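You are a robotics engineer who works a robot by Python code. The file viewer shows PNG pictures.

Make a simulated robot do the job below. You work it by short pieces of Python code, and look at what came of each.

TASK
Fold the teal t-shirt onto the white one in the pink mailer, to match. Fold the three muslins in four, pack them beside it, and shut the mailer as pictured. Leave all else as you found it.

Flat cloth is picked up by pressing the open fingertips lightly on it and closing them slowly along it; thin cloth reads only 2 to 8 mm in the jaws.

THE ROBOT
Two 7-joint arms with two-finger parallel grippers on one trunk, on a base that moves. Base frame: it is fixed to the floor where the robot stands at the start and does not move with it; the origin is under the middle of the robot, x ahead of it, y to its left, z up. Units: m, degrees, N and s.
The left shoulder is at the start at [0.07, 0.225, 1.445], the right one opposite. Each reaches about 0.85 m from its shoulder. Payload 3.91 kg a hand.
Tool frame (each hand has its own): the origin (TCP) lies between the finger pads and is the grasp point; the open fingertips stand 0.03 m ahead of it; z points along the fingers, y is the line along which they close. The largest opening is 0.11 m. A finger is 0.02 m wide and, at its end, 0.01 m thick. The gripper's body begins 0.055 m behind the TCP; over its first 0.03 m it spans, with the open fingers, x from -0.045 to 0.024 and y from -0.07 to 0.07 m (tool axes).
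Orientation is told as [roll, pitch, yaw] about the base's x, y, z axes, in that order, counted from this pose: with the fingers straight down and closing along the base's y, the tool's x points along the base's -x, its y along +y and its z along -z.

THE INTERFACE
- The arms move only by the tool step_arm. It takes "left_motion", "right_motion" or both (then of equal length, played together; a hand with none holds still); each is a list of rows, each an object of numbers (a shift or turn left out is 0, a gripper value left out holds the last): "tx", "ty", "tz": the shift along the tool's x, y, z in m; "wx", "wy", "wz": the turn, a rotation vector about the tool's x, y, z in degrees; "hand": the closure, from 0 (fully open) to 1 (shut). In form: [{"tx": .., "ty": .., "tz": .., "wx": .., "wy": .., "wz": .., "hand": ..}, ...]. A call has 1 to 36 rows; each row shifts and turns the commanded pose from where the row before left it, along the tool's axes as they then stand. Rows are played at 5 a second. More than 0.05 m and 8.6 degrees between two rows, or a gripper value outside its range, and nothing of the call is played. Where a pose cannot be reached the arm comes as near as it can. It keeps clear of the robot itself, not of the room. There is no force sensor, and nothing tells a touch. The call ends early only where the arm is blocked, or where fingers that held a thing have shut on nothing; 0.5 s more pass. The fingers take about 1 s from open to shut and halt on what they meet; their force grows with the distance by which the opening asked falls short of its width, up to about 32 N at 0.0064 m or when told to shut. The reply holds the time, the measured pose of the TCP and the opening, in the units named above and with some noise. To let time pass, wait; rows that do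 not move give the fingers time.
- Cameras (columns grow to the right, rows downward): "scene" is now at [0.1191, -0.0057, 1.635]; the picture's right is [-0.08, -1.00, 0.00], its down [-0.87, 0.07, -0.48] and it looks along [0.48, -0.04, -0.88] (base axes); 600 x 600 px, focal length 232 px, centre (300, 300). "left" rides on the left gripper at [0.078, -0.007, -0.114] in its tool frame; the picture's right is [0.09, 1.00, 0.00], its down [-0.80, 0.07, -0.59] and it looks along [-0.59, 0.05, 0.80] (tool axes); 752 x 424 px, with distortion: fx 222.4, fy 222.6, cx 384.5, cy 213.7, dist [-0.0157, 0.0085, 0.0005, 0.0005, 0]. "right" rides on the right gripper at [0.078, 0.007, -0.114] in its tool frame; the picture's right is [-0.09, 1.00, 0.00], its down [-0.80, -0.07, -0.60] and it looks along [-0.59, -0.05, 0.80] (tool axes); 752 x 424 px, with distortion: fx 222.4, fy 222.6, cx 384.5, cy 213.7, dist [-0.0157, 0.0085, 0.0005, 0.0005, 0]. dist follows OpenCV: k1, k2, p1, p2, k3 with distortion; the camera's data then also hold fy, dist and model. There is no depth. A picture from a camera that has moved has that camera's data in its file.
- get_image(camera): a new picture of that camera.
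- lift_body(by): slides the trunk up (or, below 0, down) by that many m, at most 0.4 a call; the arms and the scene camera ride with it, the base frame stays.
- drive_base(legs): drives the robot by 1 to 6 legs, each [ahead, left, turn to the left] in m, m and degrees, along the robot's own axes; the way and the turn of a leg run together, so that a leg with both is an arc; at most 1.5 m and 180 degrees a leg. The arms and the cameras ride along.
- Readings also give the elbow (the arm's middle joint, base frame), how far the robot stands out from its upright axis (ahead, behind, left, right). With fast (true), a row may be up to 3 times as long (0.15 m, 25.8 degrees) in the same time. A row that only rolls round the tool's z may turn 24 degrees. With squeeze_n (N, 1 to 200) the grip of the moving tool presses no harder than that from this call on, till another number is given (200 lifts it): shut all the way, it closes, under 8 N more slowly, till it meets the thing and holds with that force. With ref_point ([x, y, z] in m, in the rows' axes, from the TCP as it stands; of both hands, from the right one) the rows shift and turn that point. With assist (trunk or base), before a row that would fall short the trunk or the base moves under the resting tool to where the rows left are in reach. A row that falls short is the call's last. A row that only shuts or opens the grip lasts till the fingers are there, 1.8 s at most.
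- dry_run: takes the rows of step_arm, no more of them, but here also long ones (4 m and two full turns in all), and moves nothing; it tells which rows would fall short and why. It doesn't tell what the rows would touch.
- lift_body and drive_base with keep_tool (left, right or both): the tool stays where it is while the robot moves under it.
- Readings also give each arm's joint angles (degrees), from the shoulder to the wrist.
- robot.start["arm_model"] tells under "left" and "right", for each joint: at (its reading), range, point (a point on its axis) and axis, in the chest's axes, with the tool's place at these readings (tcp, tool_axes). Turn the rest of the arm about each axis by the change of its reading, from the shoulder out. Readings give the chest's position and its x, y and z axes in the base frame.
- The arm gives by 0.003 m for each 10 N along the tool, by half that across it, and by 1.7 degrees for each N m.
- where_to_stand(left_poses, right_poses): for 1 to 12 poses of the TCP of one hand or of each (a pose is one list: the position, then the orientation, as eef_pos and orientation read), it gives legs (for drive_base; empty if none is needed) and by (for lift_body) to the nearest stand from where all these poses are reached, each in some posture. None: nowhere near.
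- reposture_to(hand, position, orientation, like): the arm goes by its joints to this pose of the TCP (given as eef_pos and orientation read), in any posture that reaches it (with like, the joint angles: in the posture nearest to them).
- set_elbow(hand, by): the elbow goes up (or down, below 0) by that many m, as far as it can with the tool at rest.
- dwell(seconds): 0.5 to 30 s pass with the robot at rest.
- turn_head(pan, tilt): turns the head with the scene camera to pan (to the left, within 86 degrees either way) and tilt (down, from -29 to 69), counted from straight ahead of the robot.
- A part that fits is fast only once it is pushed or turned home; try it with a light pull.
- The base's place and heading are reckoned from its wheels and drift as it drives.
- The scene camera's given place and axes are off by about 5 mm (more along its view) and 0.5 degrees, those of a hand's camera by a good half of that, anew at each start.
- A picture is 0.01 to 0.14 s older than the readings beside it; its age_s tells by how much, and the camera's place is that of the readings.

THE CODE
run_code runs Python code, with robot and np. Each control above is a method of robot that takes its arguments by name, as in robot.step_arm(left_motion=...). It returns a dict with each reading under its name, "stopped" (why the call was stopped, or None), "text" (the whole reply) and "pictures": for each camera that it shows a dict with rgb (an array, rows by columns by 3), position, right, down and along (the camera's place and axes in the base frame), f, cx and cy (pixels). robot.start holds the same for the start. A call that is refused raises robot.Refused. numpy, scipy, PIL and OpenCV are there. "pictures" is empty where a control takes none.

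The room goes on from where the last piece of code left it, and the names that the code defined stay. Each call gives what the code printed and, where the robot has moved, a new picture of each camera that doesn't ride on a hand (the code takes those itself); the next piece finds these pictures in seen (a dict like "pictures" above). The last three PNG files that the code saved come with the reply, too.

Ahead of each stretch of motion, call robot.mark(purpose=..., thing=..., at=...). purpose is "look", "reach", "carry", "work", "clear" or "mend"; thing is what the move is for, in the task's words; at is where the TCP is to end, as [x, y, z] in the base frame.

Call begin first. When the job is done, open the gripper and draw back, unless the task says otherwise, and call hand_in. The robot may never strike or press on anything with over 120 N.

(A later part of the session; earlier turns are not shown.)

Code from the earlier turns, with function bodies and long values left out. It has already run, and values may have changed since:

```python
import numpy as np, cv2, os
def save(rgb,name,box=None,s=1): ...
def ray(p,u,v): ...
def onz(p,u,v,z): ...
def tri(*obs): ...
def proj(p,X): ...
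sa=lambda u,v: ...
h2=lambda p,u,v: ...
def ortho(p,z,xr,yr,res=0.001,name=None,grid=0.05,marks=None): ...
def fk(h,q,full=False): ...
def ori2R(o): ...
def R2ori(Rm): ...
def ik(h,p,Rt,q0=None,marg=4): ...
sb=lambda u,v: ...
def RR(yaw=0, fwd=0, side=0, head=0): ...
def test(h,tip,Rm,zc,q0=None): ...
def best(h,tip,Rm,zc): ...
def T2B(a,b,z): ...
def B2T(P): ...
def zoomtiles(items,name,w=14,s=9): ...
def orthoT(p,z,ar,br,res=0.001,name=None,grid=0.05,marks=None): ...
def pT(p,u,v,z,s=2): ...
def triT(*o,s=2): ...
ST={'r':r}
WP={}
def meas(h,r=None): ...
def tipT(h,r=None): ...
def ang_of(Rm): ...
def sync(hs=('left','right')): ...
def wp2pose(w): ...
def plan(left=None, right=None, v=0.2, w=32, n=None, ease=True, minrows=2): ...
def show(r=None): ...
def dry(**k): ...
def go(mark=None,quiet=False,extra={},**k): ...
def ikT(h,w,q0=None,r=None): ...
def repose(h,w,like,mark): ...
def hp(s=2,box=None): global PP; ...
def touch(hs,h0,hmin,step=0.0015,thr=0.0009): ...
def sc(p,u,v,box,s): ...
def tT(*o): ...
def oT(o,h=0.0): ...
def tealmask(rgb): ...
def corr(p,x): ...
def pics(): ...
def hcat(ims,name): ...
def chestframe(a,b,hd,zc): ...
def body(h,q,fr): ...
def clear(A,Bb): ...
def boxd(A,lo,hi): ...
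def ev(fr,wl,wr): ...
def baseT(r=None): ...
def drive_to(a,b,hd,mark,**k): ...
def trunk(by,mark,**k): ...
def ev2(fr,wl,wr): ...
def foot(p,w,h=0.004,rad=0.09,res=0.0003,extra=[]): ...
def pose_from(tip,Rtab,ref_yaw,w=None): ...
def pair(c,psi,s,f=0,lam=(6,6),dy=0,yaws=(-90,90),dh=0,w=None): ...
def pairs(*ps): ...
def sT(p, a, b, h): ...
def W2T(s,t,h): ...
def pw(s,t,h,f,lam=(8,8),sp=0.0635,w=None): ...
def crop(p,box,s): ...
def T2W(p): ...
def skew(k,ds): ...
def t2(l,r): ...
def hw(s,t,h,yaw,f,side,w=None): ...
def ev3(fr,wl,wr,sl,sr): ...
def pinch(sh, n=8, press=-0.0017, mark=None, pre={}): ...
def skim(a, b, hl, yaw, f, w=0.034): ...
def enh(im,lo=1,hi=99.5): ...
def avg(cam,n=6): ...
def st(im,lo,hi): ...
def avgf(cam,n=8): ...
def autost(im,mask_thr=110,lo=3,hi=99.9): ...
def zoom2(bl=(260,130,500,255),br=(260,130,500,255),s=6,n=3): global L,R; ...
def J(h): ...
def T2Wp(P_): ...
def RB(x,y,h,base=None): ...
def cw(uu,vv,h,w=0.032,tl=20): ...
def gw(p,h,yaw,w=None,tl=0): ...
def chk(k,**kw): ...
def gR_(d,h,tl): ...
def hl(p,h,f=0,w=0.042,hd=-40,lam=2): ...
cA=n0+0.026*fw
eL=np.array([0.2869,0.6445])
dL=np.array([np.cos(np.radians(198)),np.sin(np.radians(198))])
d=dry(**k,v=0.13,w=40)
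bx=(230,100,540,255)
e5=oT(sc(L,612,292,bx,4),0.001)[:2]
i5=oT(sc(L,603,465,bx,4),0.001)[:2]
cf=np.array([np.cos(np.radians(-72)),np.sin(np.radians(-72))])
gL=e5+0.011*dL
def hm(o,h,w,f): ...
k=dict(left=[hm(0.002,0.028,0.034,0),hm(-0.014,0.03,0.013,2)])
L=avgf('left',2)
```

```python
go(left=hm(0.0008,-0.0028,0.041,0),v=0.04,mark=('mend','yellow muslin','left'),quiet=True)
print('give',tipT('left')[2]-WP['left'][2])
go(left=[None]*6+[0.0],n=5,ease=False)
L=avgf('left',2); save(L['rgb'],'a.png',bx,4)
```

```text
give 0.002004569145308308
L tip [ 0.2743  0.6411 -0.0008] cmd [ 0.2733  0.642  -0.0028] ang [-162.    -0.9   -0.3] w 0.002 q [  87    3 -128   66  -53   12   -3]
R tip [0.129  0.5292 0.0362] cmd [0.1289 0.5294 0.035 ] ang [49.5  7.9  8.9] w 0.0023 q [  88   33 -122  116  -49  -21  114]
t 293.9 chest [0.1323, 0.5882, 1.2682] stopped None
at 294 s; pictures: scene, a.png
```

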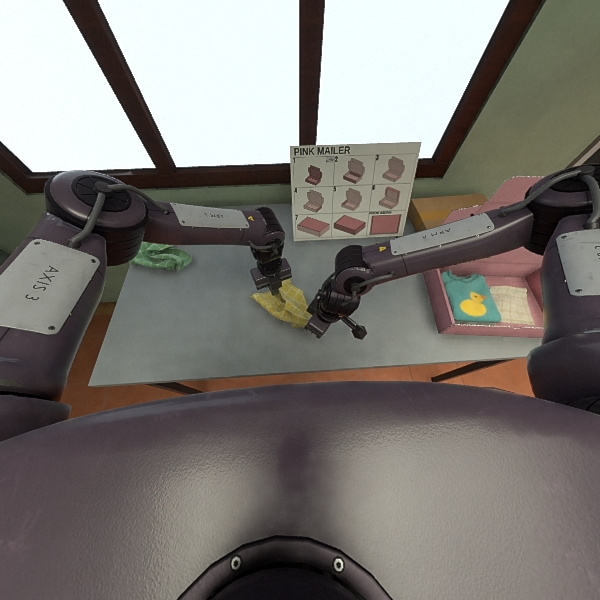

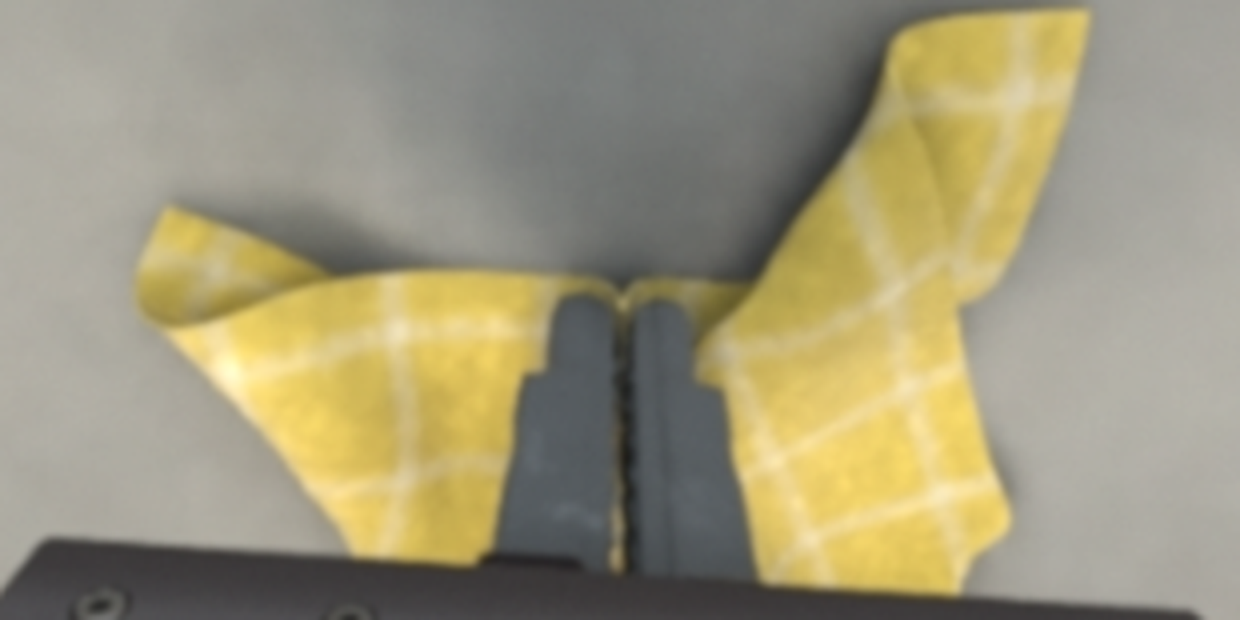

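```python
ps=[pair((0.208,0.592,0.06),41,0.099,2,(2,8),yaws=(-102,95),dh=-0.015),pair((0.235,0.615,0.135),47,0.11,6,(2,7)),pair((0.258,0.64,0.165),50,0.1105,9,(2,7))]
k=pairs(*ps); print(np.round(WP['left'],3),np.round(ps[0][0],3),np.round(WP['right'],3),np.round(ps[0][1],3)); d=dry(**k,v=0.18,w=38)
if 'every row' in d['text']:
    go(**k,v=0.18,w=38,mark=('work','yellow muslin'))
    zoom2((310,90,440,240),(320,90,450,240),6,2); S=pics()['scene']; save(S['rgb'],'s.png',(210,210,350,330),7)
```

```text
Traceback (most recent call last):
  File "code124", line 2, in <module>
    k=pairs(*ps); print(np.round(WP['left'],3),np.round(ps[0][0],3),np.round(WP['right'],3),np.round(ps[0][1],3)); d=dry(**k,v=0.18,w=38)
                                               ~~~~~~~~^^^^^^^^^^^^
TypeError: unsupported operand type(s) for *: 'NoneType' and 'float'
at 294 s; pictures: none, as the robot has not moved
```

```python
print(np.round(WP['left'],3),np.round(ps[0][0][:6],3),np.round(WP['right'],3),np.round(ps[0][1][:6],3)); d=dry(**k,v=0.18,w=38)
if 'every row' in d['text'] and abs(ps[0][0][3]-WP['left'][3])<40:
    go(**k,v=0.18,w=38,mark=('work','yellow muslin'))
    zoom2((310,90,440,240),(320,90,450,240),6,2); S=pics()['scene']; save(S['rgb'],'s.png',(210,210,350,330),7)
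```

```text
[ 2.73000e-01  6.42000e-01 -3.00000e-03 -1.62003e+02 -9.51000e-01
 -3.09000e-01  0.00000e+00] [ 2.8300e-01  6.5700e-01  5.2000e-02 -1.5104e+02 -1.9800e-01 -2.8210e+00] [1.2900e-01 5.2900e-01 3.5000e-02 4.9376e+01 7.7800e+00 9.1650e+00
 0.0000e+00] [ 0.133  0.527  0.068 45.899  7.353  3.74 ]
rows 7 every row is in reach
L tip [0.3293 0.7242 0.1651] cmd [0.329  0.7246 0.165 ] ang [-130.     5.7   -7.3] w 0.002 q [ 102   29 -114   84  -63   12   18]
R tip [0.1871 0.5557 0.1661] cmd [0.187  0.5554 0.165 ] ang [50.4 11.6 -0.7] w 0.0023 q [ 103   22 -110  113  -72   -6  128]
t 296.2 chest [0.1331, 0.5893, 1.267] stopped None
at 297 s; pictures: scene, l.png, r.png, s.png
```

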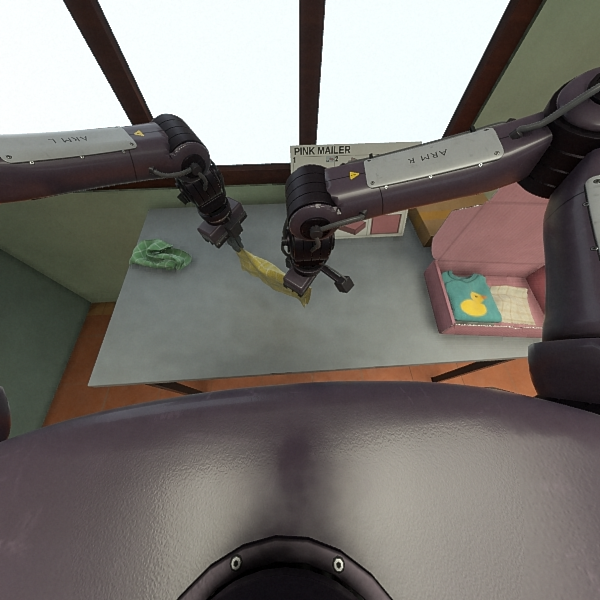

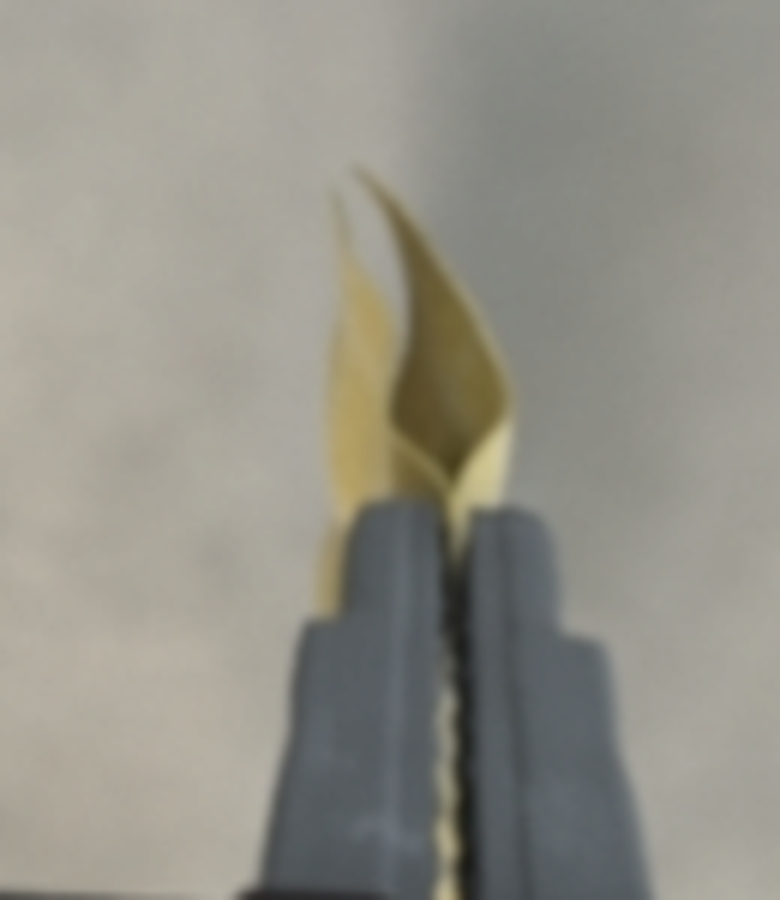

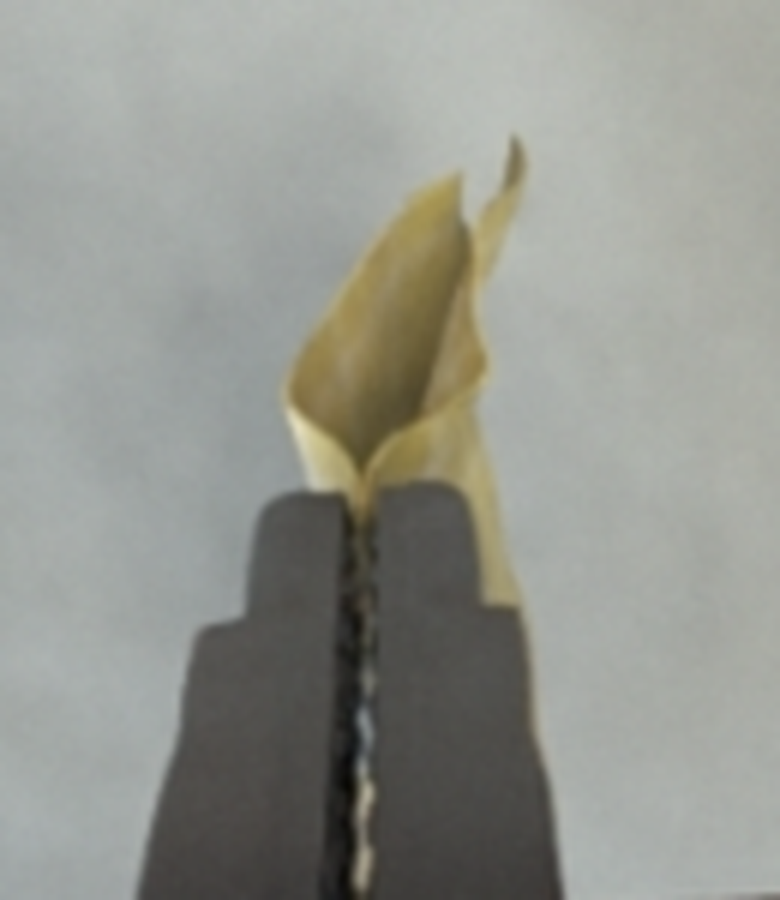

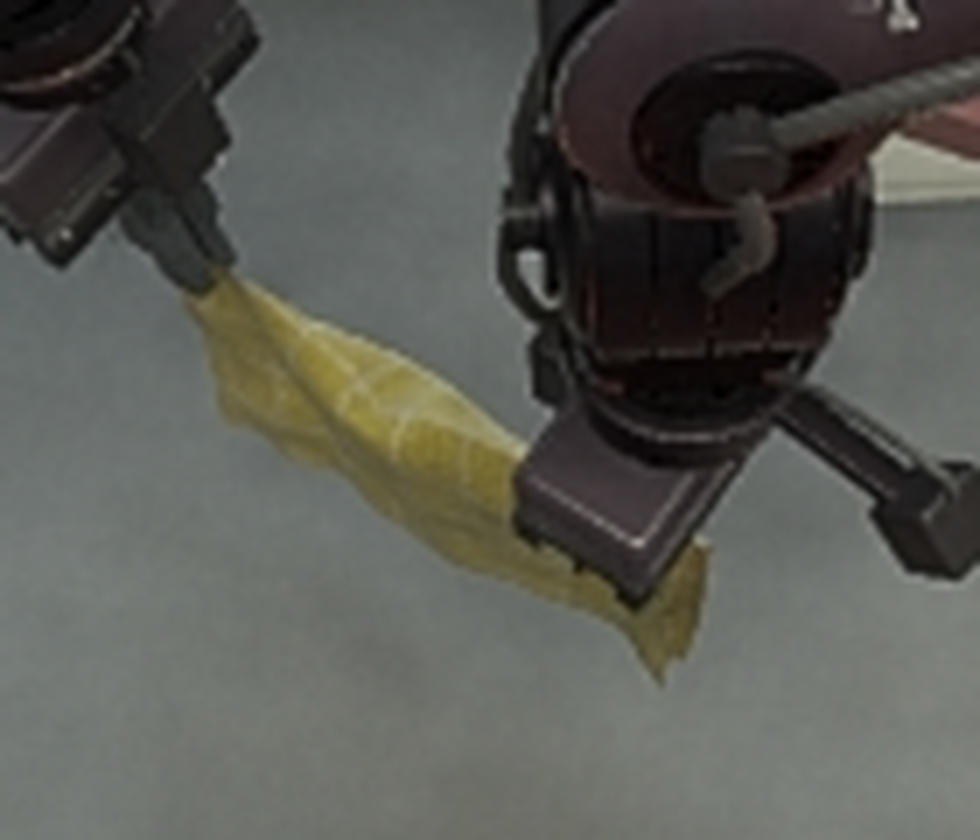

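```python
dv=np.array([np.cos(np.radians(140)),np.sin(np.radians(140)),0]); c0=np.array([0.258,0.64,0])
prof=[(0.006,0.128,12),(0.046,0.088,15),(0.09,0.04,19),(0.122,0.012,22),(0.136,0.005,23)]
k=pairs(*[pair(c0+dv*s+[0,0,h],50,0.112,f,(2,4)) for s,h,f in prof]); d=dry(**k,v=0.14)
if 'every row' in d['text']:
    go(**k,v=0.14,mark=('work','yellow muslin'))
    zoom2((340,120,540,255),(230,120,430,255),5,2)
```

```text
rows 9 every row is in reach
L tip [0.2259 0.8131 0.0049] cmd [0.2258 0.8132 0.005 ] ang [-128.2   16.7  -16. ] w 0.002 q [  82   58 -124  105  -28  -12   -1]
R tip [0.0814 0.6426 0.0058] cmd [0.0818 0.6416 0.005 ] ang [ 52.9  20.8 -11.4] w 0.0023 q [  80  -17 -125   94  -78  -26  155]
t 300.5 chest [0.132, 0.5906, 1.268] stopped None
at 301 s; pictures: scene, l.png, r.png
```

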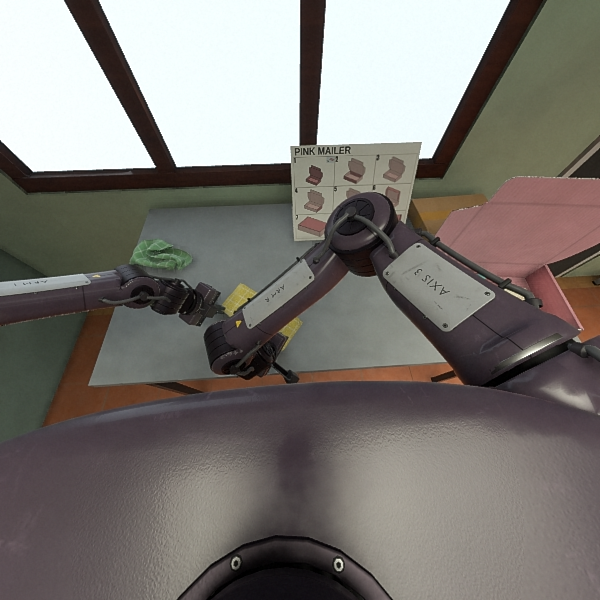

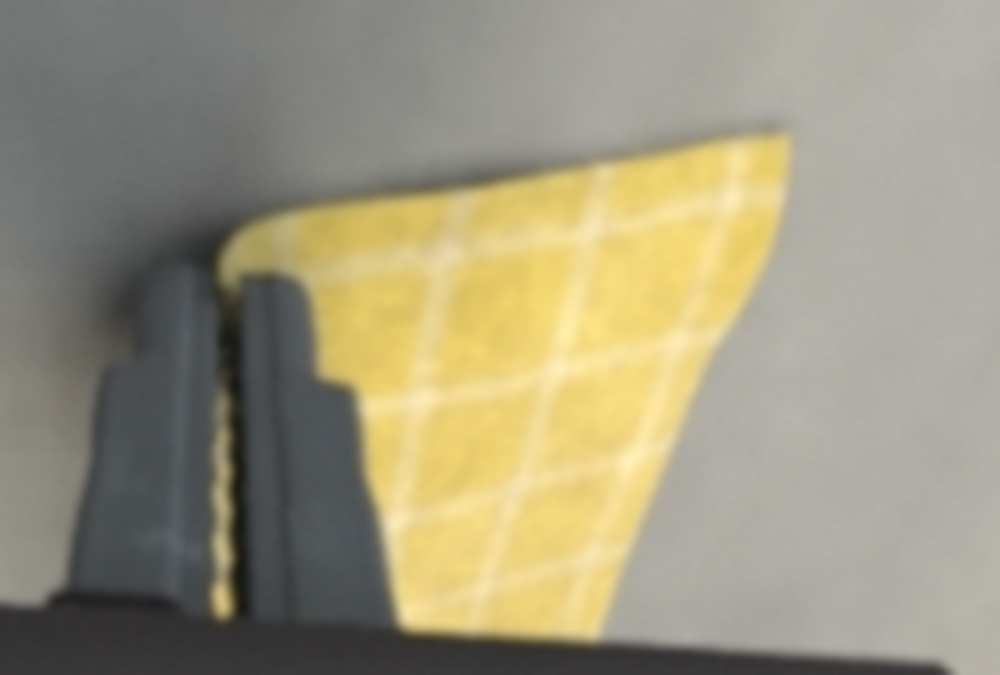

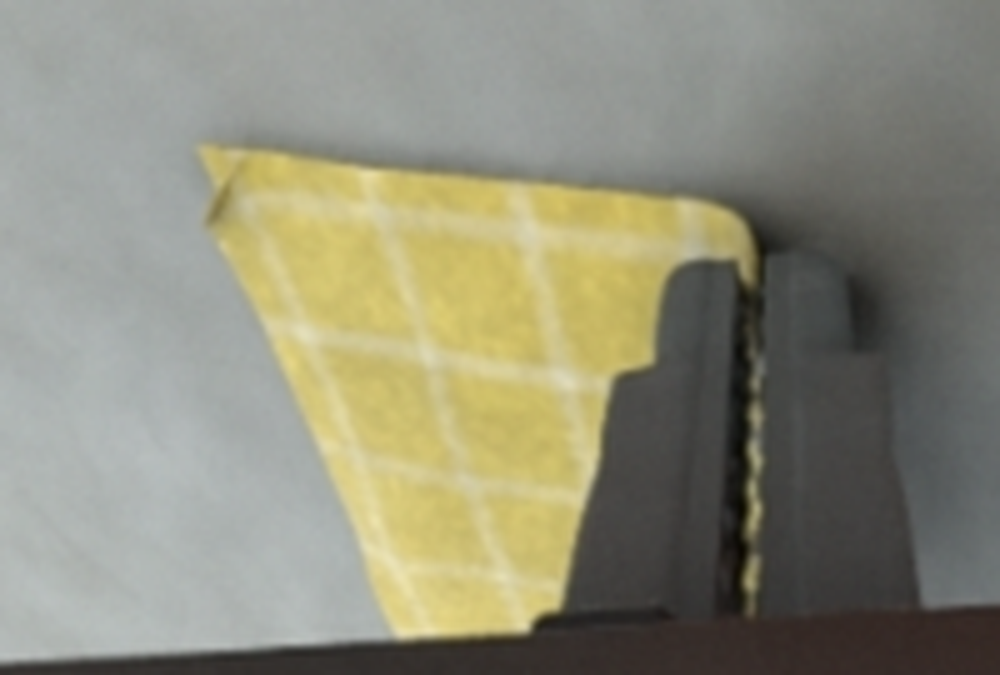

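```python
go(**pairs(pair(c0+dv*0.146+[0,0,0.010],50,0.112,22,(2,4),w=0.026)),n=2,mark=('clear','yellow muslin'),quiet=True)
ps=[pair(c0+dv*0.152+[0,0,0.04],57,0.107,17,(3,4),w=0.04),pair(c0+dv*0.118+[0,0,0.06],100,0.075,7,(7,6),w=0.054),pair(c0+dv*0.086+[0,0,0.035],140,0.046,0,(12,5),w=0.054)]
k=pairs(*ps); d=dry(**k,v=0.2,w=42)
if chk(k,v=0.2,w=42)>0.02 and 'every row' in d['text']:
    go(**k,v=0.2,w=42,mark=('reach','yellow muslin'))
    P=hp(2)
```

```text
rows 13 every row is in reach
min clear 0.037 lid 0.201 (0, 0, 0.037, [78, 44, -109, 114, -56, -25, 115], [96, -10, -135, 70, -44, 23, 36])
L tip [0.1566 0.7244 0.0353] cmd [0.1569 0.7248 0.035 ] ang [-39.7   9.4  -7.5] w 0.0534 q [  77   44 -109  114  -56  -25  115]
R tip [0.227  0.6673 0.0359] cmd [0.2274 0.6657 0.035 ] ang [140.3  -3.9   3. ] w 0.053 q [  92   -8 -127   68  -53   19   29]
t 304.6 chest [0.1326, 0.5898, 1.269] stopped None
at 305 s; pictures: scene, l.png, r.png
```

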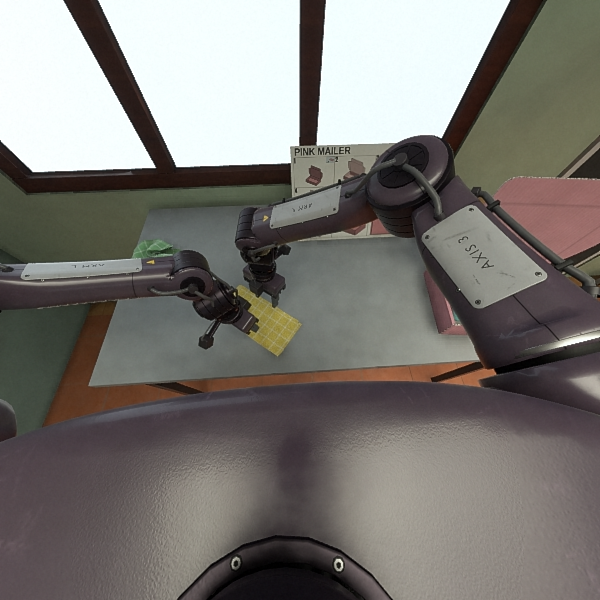

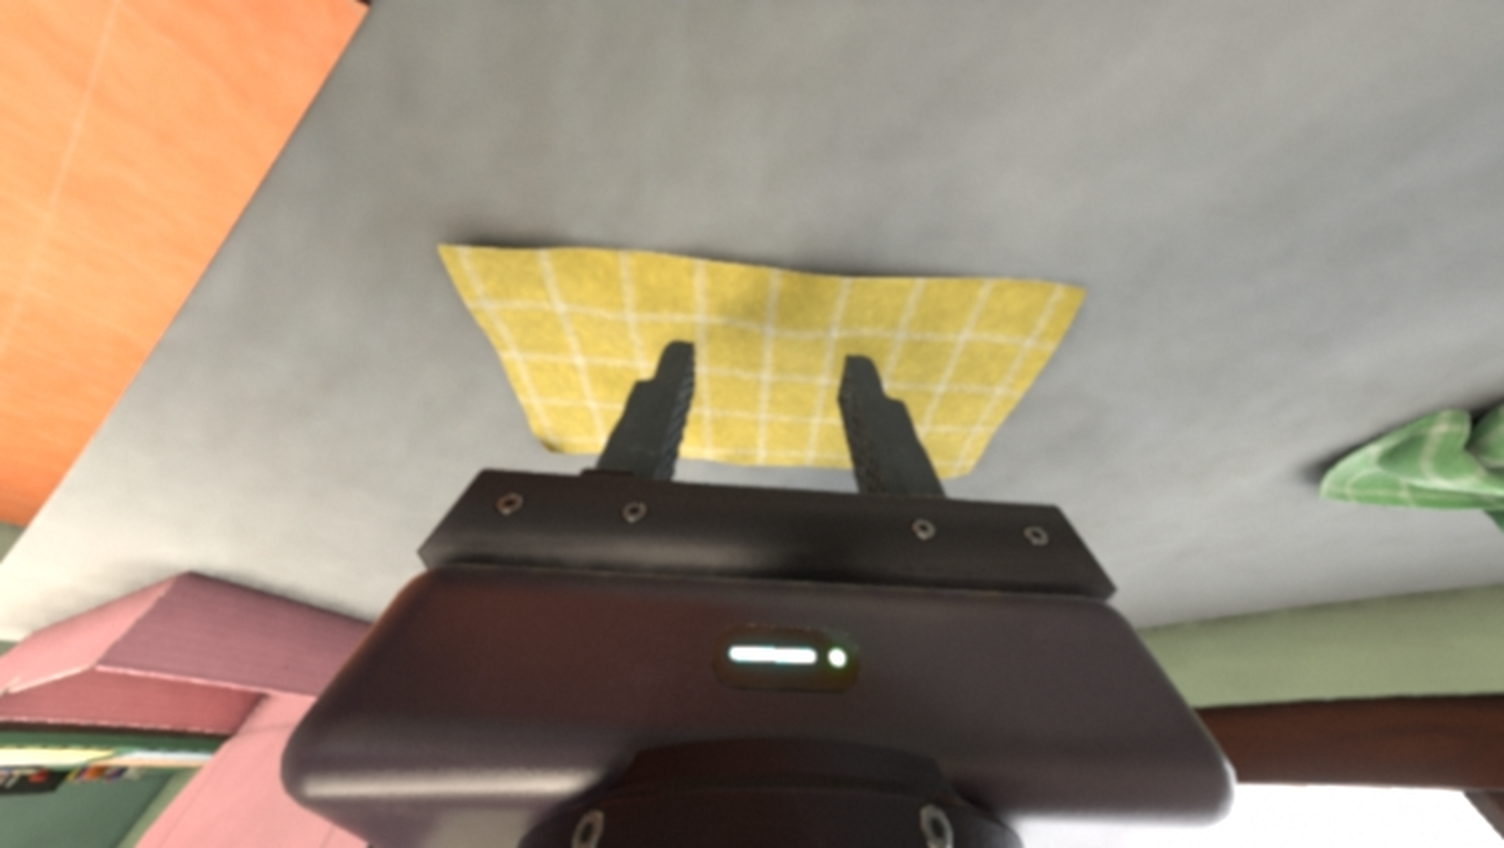

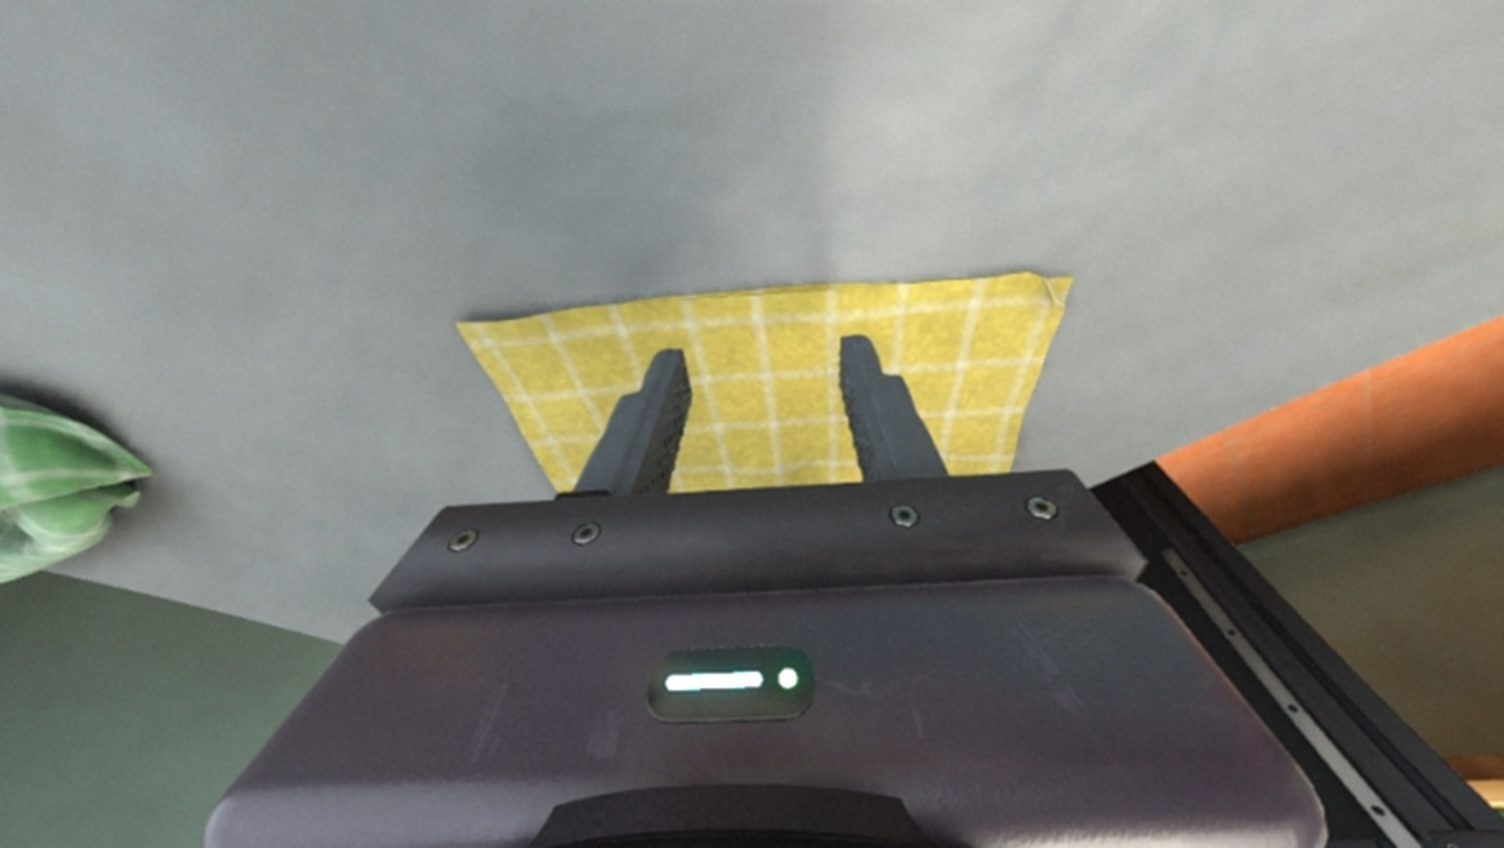

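```python
L=P['left'];R=P['right']
eL=oT(h2(L,777,270),0.005)[:2]; eR=oT(h2(R,757,294),0.001)[:2]
ax=(eL-eR)/np.linalg.norm(eL-eR); psi=np.degrees(np.arctan2(ax[1],ax[0])); print(eL,eR,psi,np.linalg.norm(eL-eR))
gL=eL-0.016*ax; gR=eR+0.018*ax; cc=(gL+gR)/2; sp=np.linalg.norm(gL-gR)/2; print(cc,sp)
assert sp>0.043
k=pairs(pair((*cc,0.012),psi,sp,0,(13,5),w=0.054),pair((*cc,-0.0022),psi,sp,0,(13,5),w=0.054,dh=0.0014))
d=dry(**k,v=0.07)
if chk(k,v=0.07)>0.02 and 'every row' in d['text']:
    go(**k,v=0.07,mark=('reach','yellow muslin'))
    print('give',{h:round(tipT(h)[2]-WP[h][2],4) for h in ('left','right')})
    if min(tipT(h)[2]-WP[h][2] for h in ('left','right'))>0.0012:
        go(left=[None]*6+[0.0],right=[None]*6+[0.0],n=4,ease=False)
    zoom2((200,110,570,255),(200,110,570,255),4,2)
```

```text
[0.1403 0.7389] [0.2384 0.6626] 142.1250163489018 0.12427912133580606
[0.18856065 0.70136394] 0.045139560667903034
rows 4 every row is in reach
min clear 0.038 lid 0.246 (0, 0, 0.039, [73, 44, -112, 110, -49, -28, 111], [86, -11, -131, 62, -50, 19, 27])
L tip [0.1528 0.728  0.0015] cmd [ 0.1529  0.7291 -0.0015] ang [-37.6  10.3  -7.9] w 0.0534 q [  73   44 -111  111  -50  -28  111]
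R tip [2.250e-01 6.751e-01 1.000e-04] cmd [ 0.2242  0.6737 -0.0029] ang [142.1  -3.9   2.9] w 0.053 q [  83   -9 -123   60  -57   14   21]
t 305.7 chest [0.1316, 0.5895, 1.2681] stopped None
give {'left': np.float64(0.003), 'right': np.float64(0.003)}
L tip [0.1538 0.7284 0.0016] cmd [ 0.1529  0.7291 -0.0015] ang [-37.3  10.8  -7.8] w 0.0055 q [  73   44 -111  111  -50  -29  111]
R tip [2.250e-01 6.752e-01 2.000e-04] cmd [ 0.2242  0.6737 -0.0029] ang [142.3  -3.5   3. ] w 0.0051 q [  83   -9 -123   60  -57   13   21]
t 313.5 chest [0.1315, 0.5896, 1.2678] stopped None
at 314 s; pictures: scene, l.png, r.png
```

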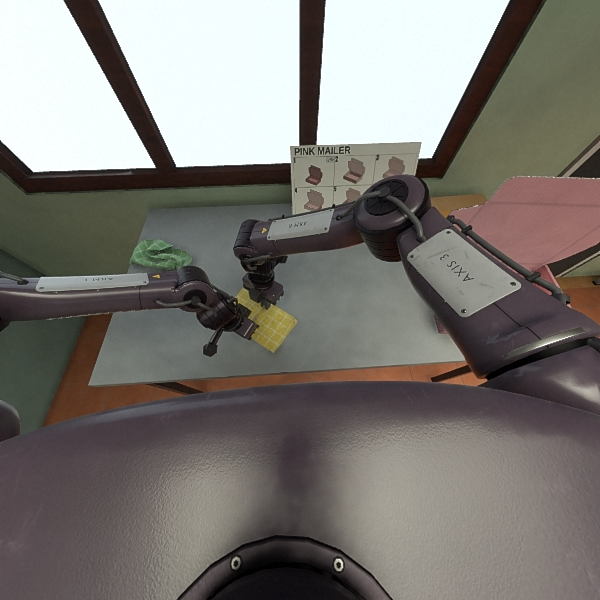

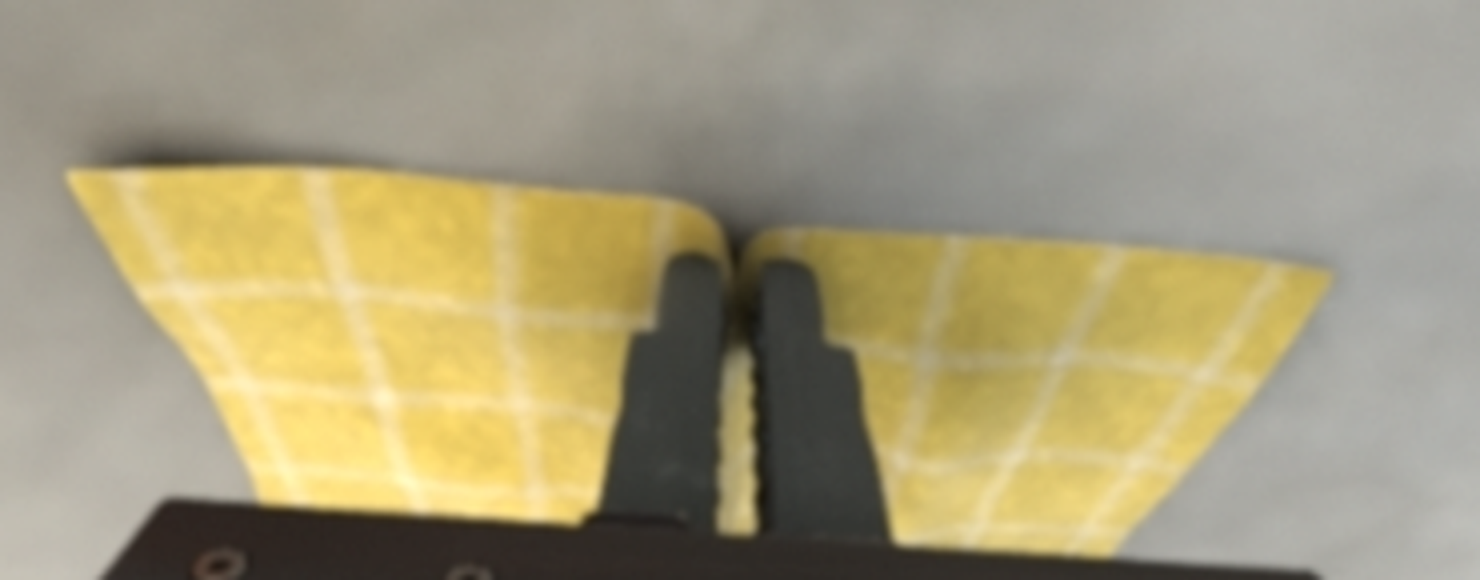

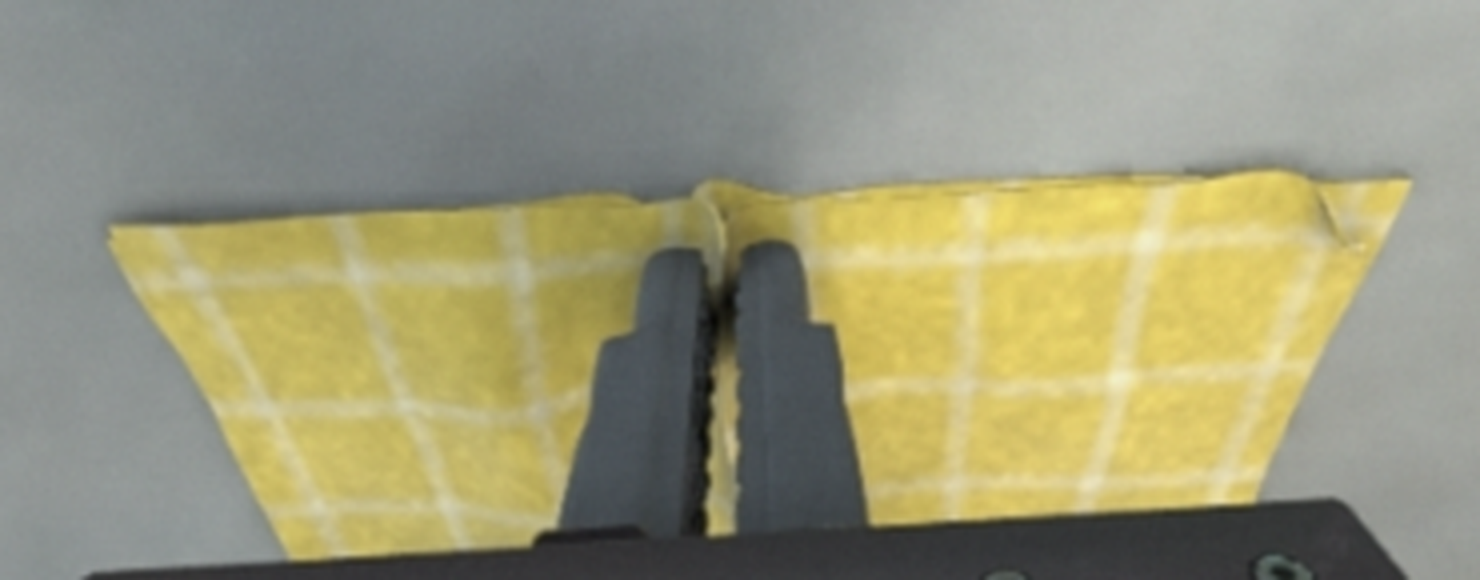

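```python
go(**pairs(pair((*cc,0.055),psi,sp+0.0003,0,(13,5))),v=0.12,mark=('work','yellow muslin'))
zoom2((250,90,520,255),(250,90,520,255),5,2)
```

```text
L tip [0.1528 0.7295 0.0556] cmd [0.1527 0.7293 0.055 ] ang [-37.3  10.6  -7.8] w 0.0023 q [  79   47 -108  118  -58  -26  119]
R tip [0.2248 0.6745 0.0559] cmd [0.2244 0.6735 0.055 ] ang [142.4  -3.7   2.9] w 0.002 q [  90   -6 -118   68  -61   14   23]
t 314.9 chest [0.1327, 0.59, 1.2675] stopped None
at 315 s; pictures: scene, l.png, r.png
```

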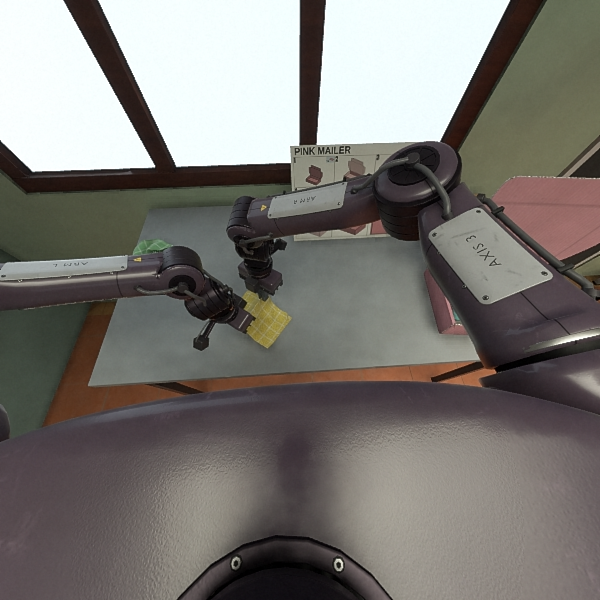

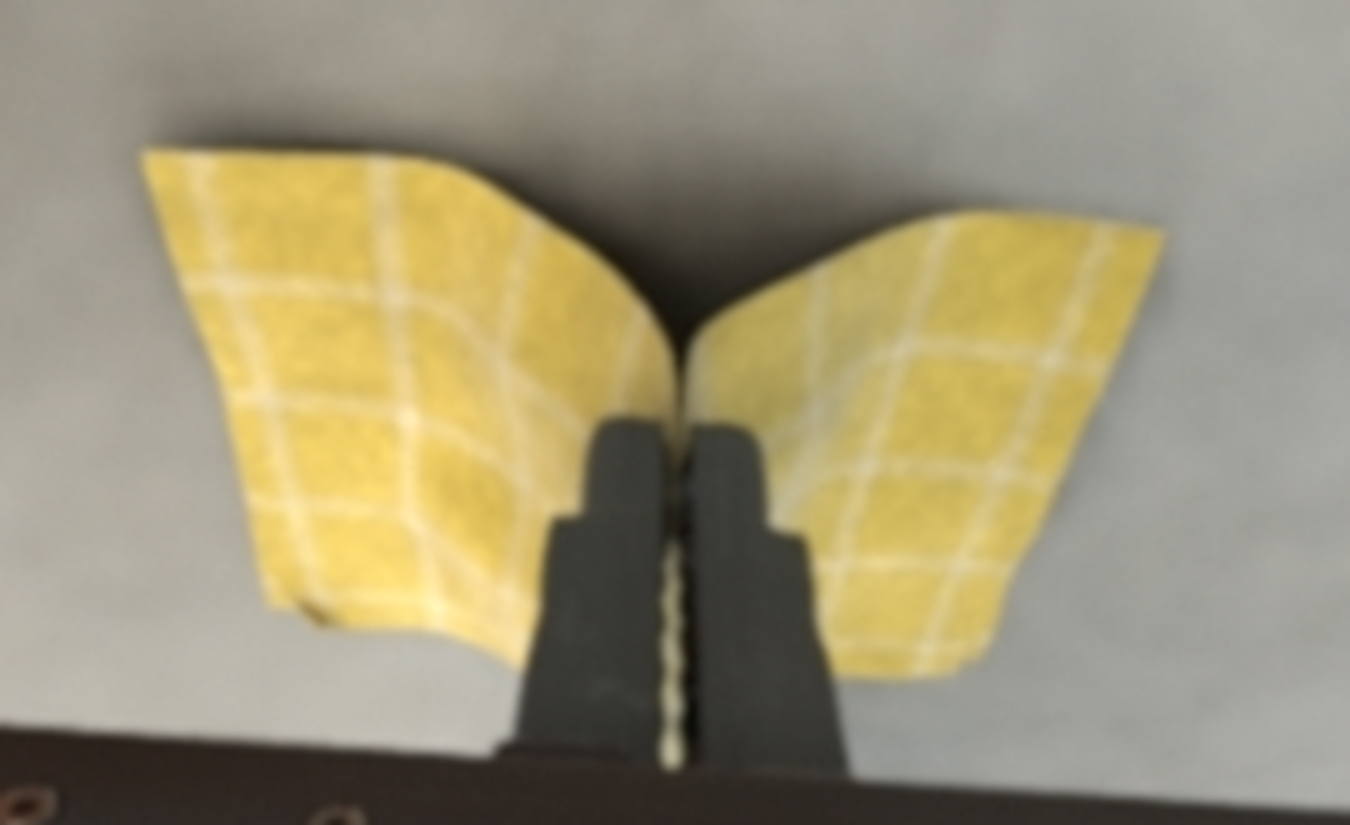

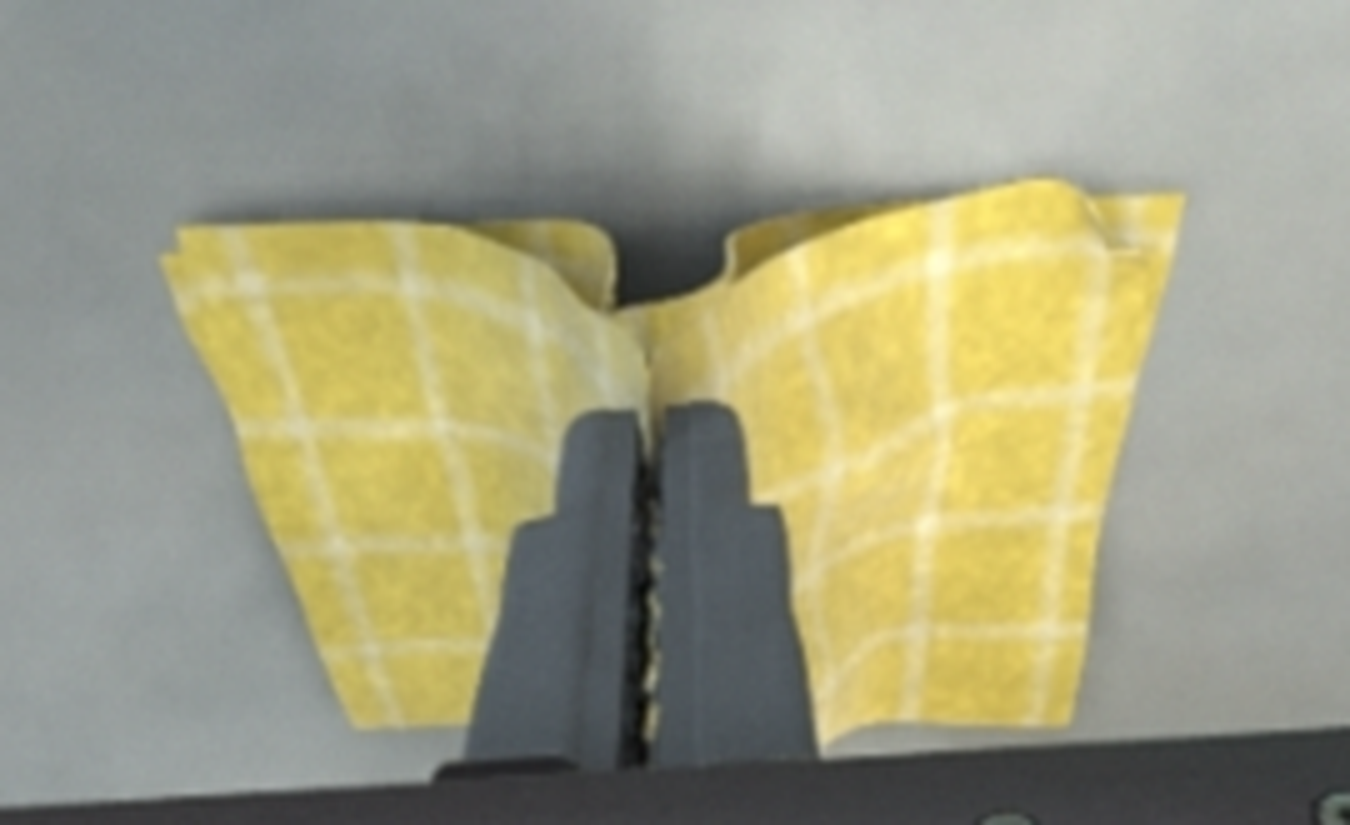

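```python
wl,wr=pair((*cc,0.05),psi,sp+0.0003,0,(13,5),w=0.05)
go(right=wr,n=2,mark=('mend','yellow muslin'))
zoom2((250,90,520,255),(250,90,520,255),5,2)
```

```text
L tip [0.1527 0.7295 0.0552] cmd [0.1527 0.7293 0.055 ] ang [-37.4  10.5  -7.7] w 0.0023 q [  79   47 -108  118  -58  -26  118]
R tip [0.2242 0.6745 0.0506] cmd [0.2244 0.6735 0.05  ] ang [142.4  -3.9   2.8] w 0.0495 q [  89   -6 -119   68  -61   14   23]
t 315.9 chest [0.1327, 0.5899, 1.2675] stopped None
at 316 s; pictures: scene, l.png, r.png
```

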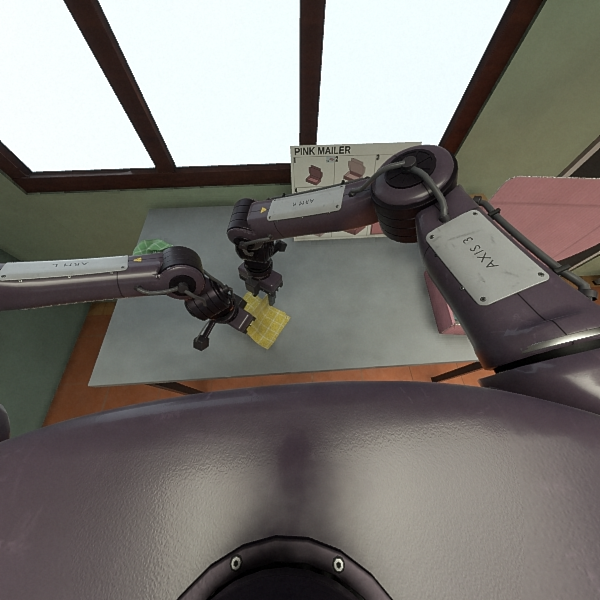

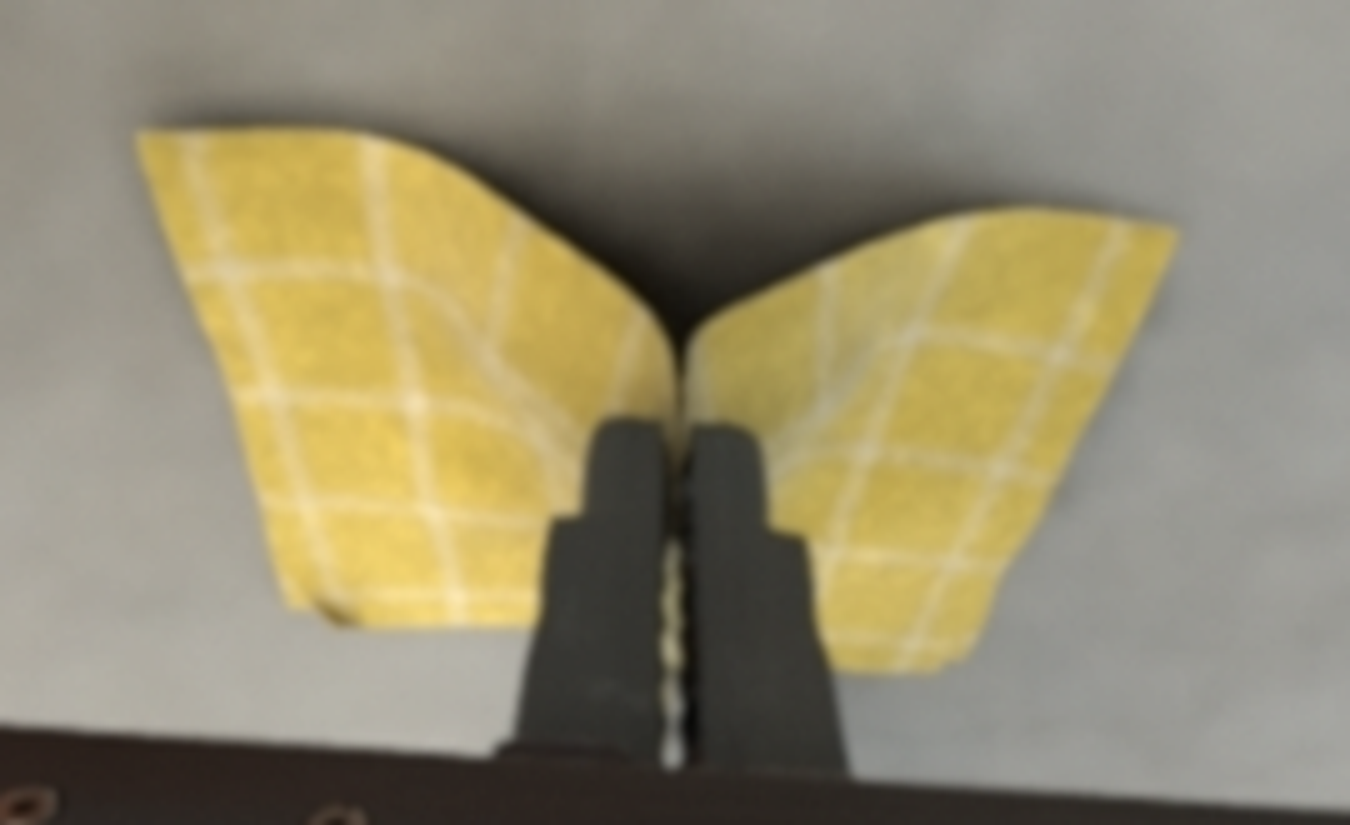

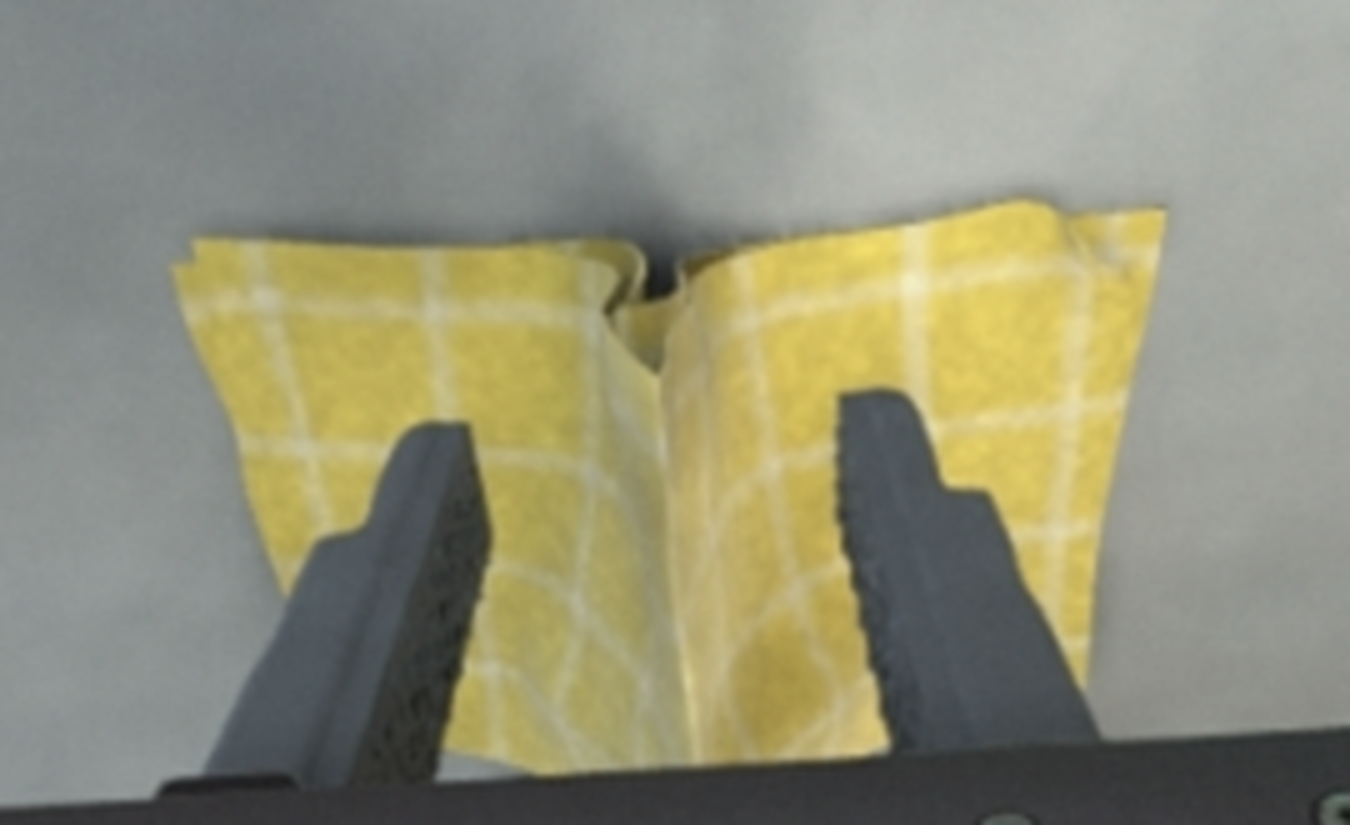

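```python
bx=(250,90,520,255)
def AX(p): 
    d=np.array(p[:2])-gR; return np.array([d@ax,d@np.array([-ax[1],ax[0]]),p[2]]).round(4)
for h_ in (0.03,0.04,0.05): print('top end',AX(oT(sc(R,660,375,bx,5),h_)),'inner top',AX(oT(sc(R,650,303,bx,5),h_)))
print('edge on table',AX(oT(sc(R,580,243,bx,5),0.002)),AX(oT(sc(R,745,250,bx,5),0.002)))
S=pics()['scene']; save(S['rgb'],'s.png',(235,280,305,355),14)
```

```text
top end [-0.0027 -0.0026  0.03  ] inner top [-0.0149 -0.0029  0.03  ]
top end [-0.0082 -0.0021  0.04  ] inner top [-0.0196 -0.0025  0.04  ]
top end [-0.0137 -0.0016  0.05  ] inner top [-0.0243 -0.002   0.05  ]
edge on table [-0.0137 -0.0153  0.002 ] [-0.01    0.0128  0.002 ]
at 316 s; pictures: s.png
```

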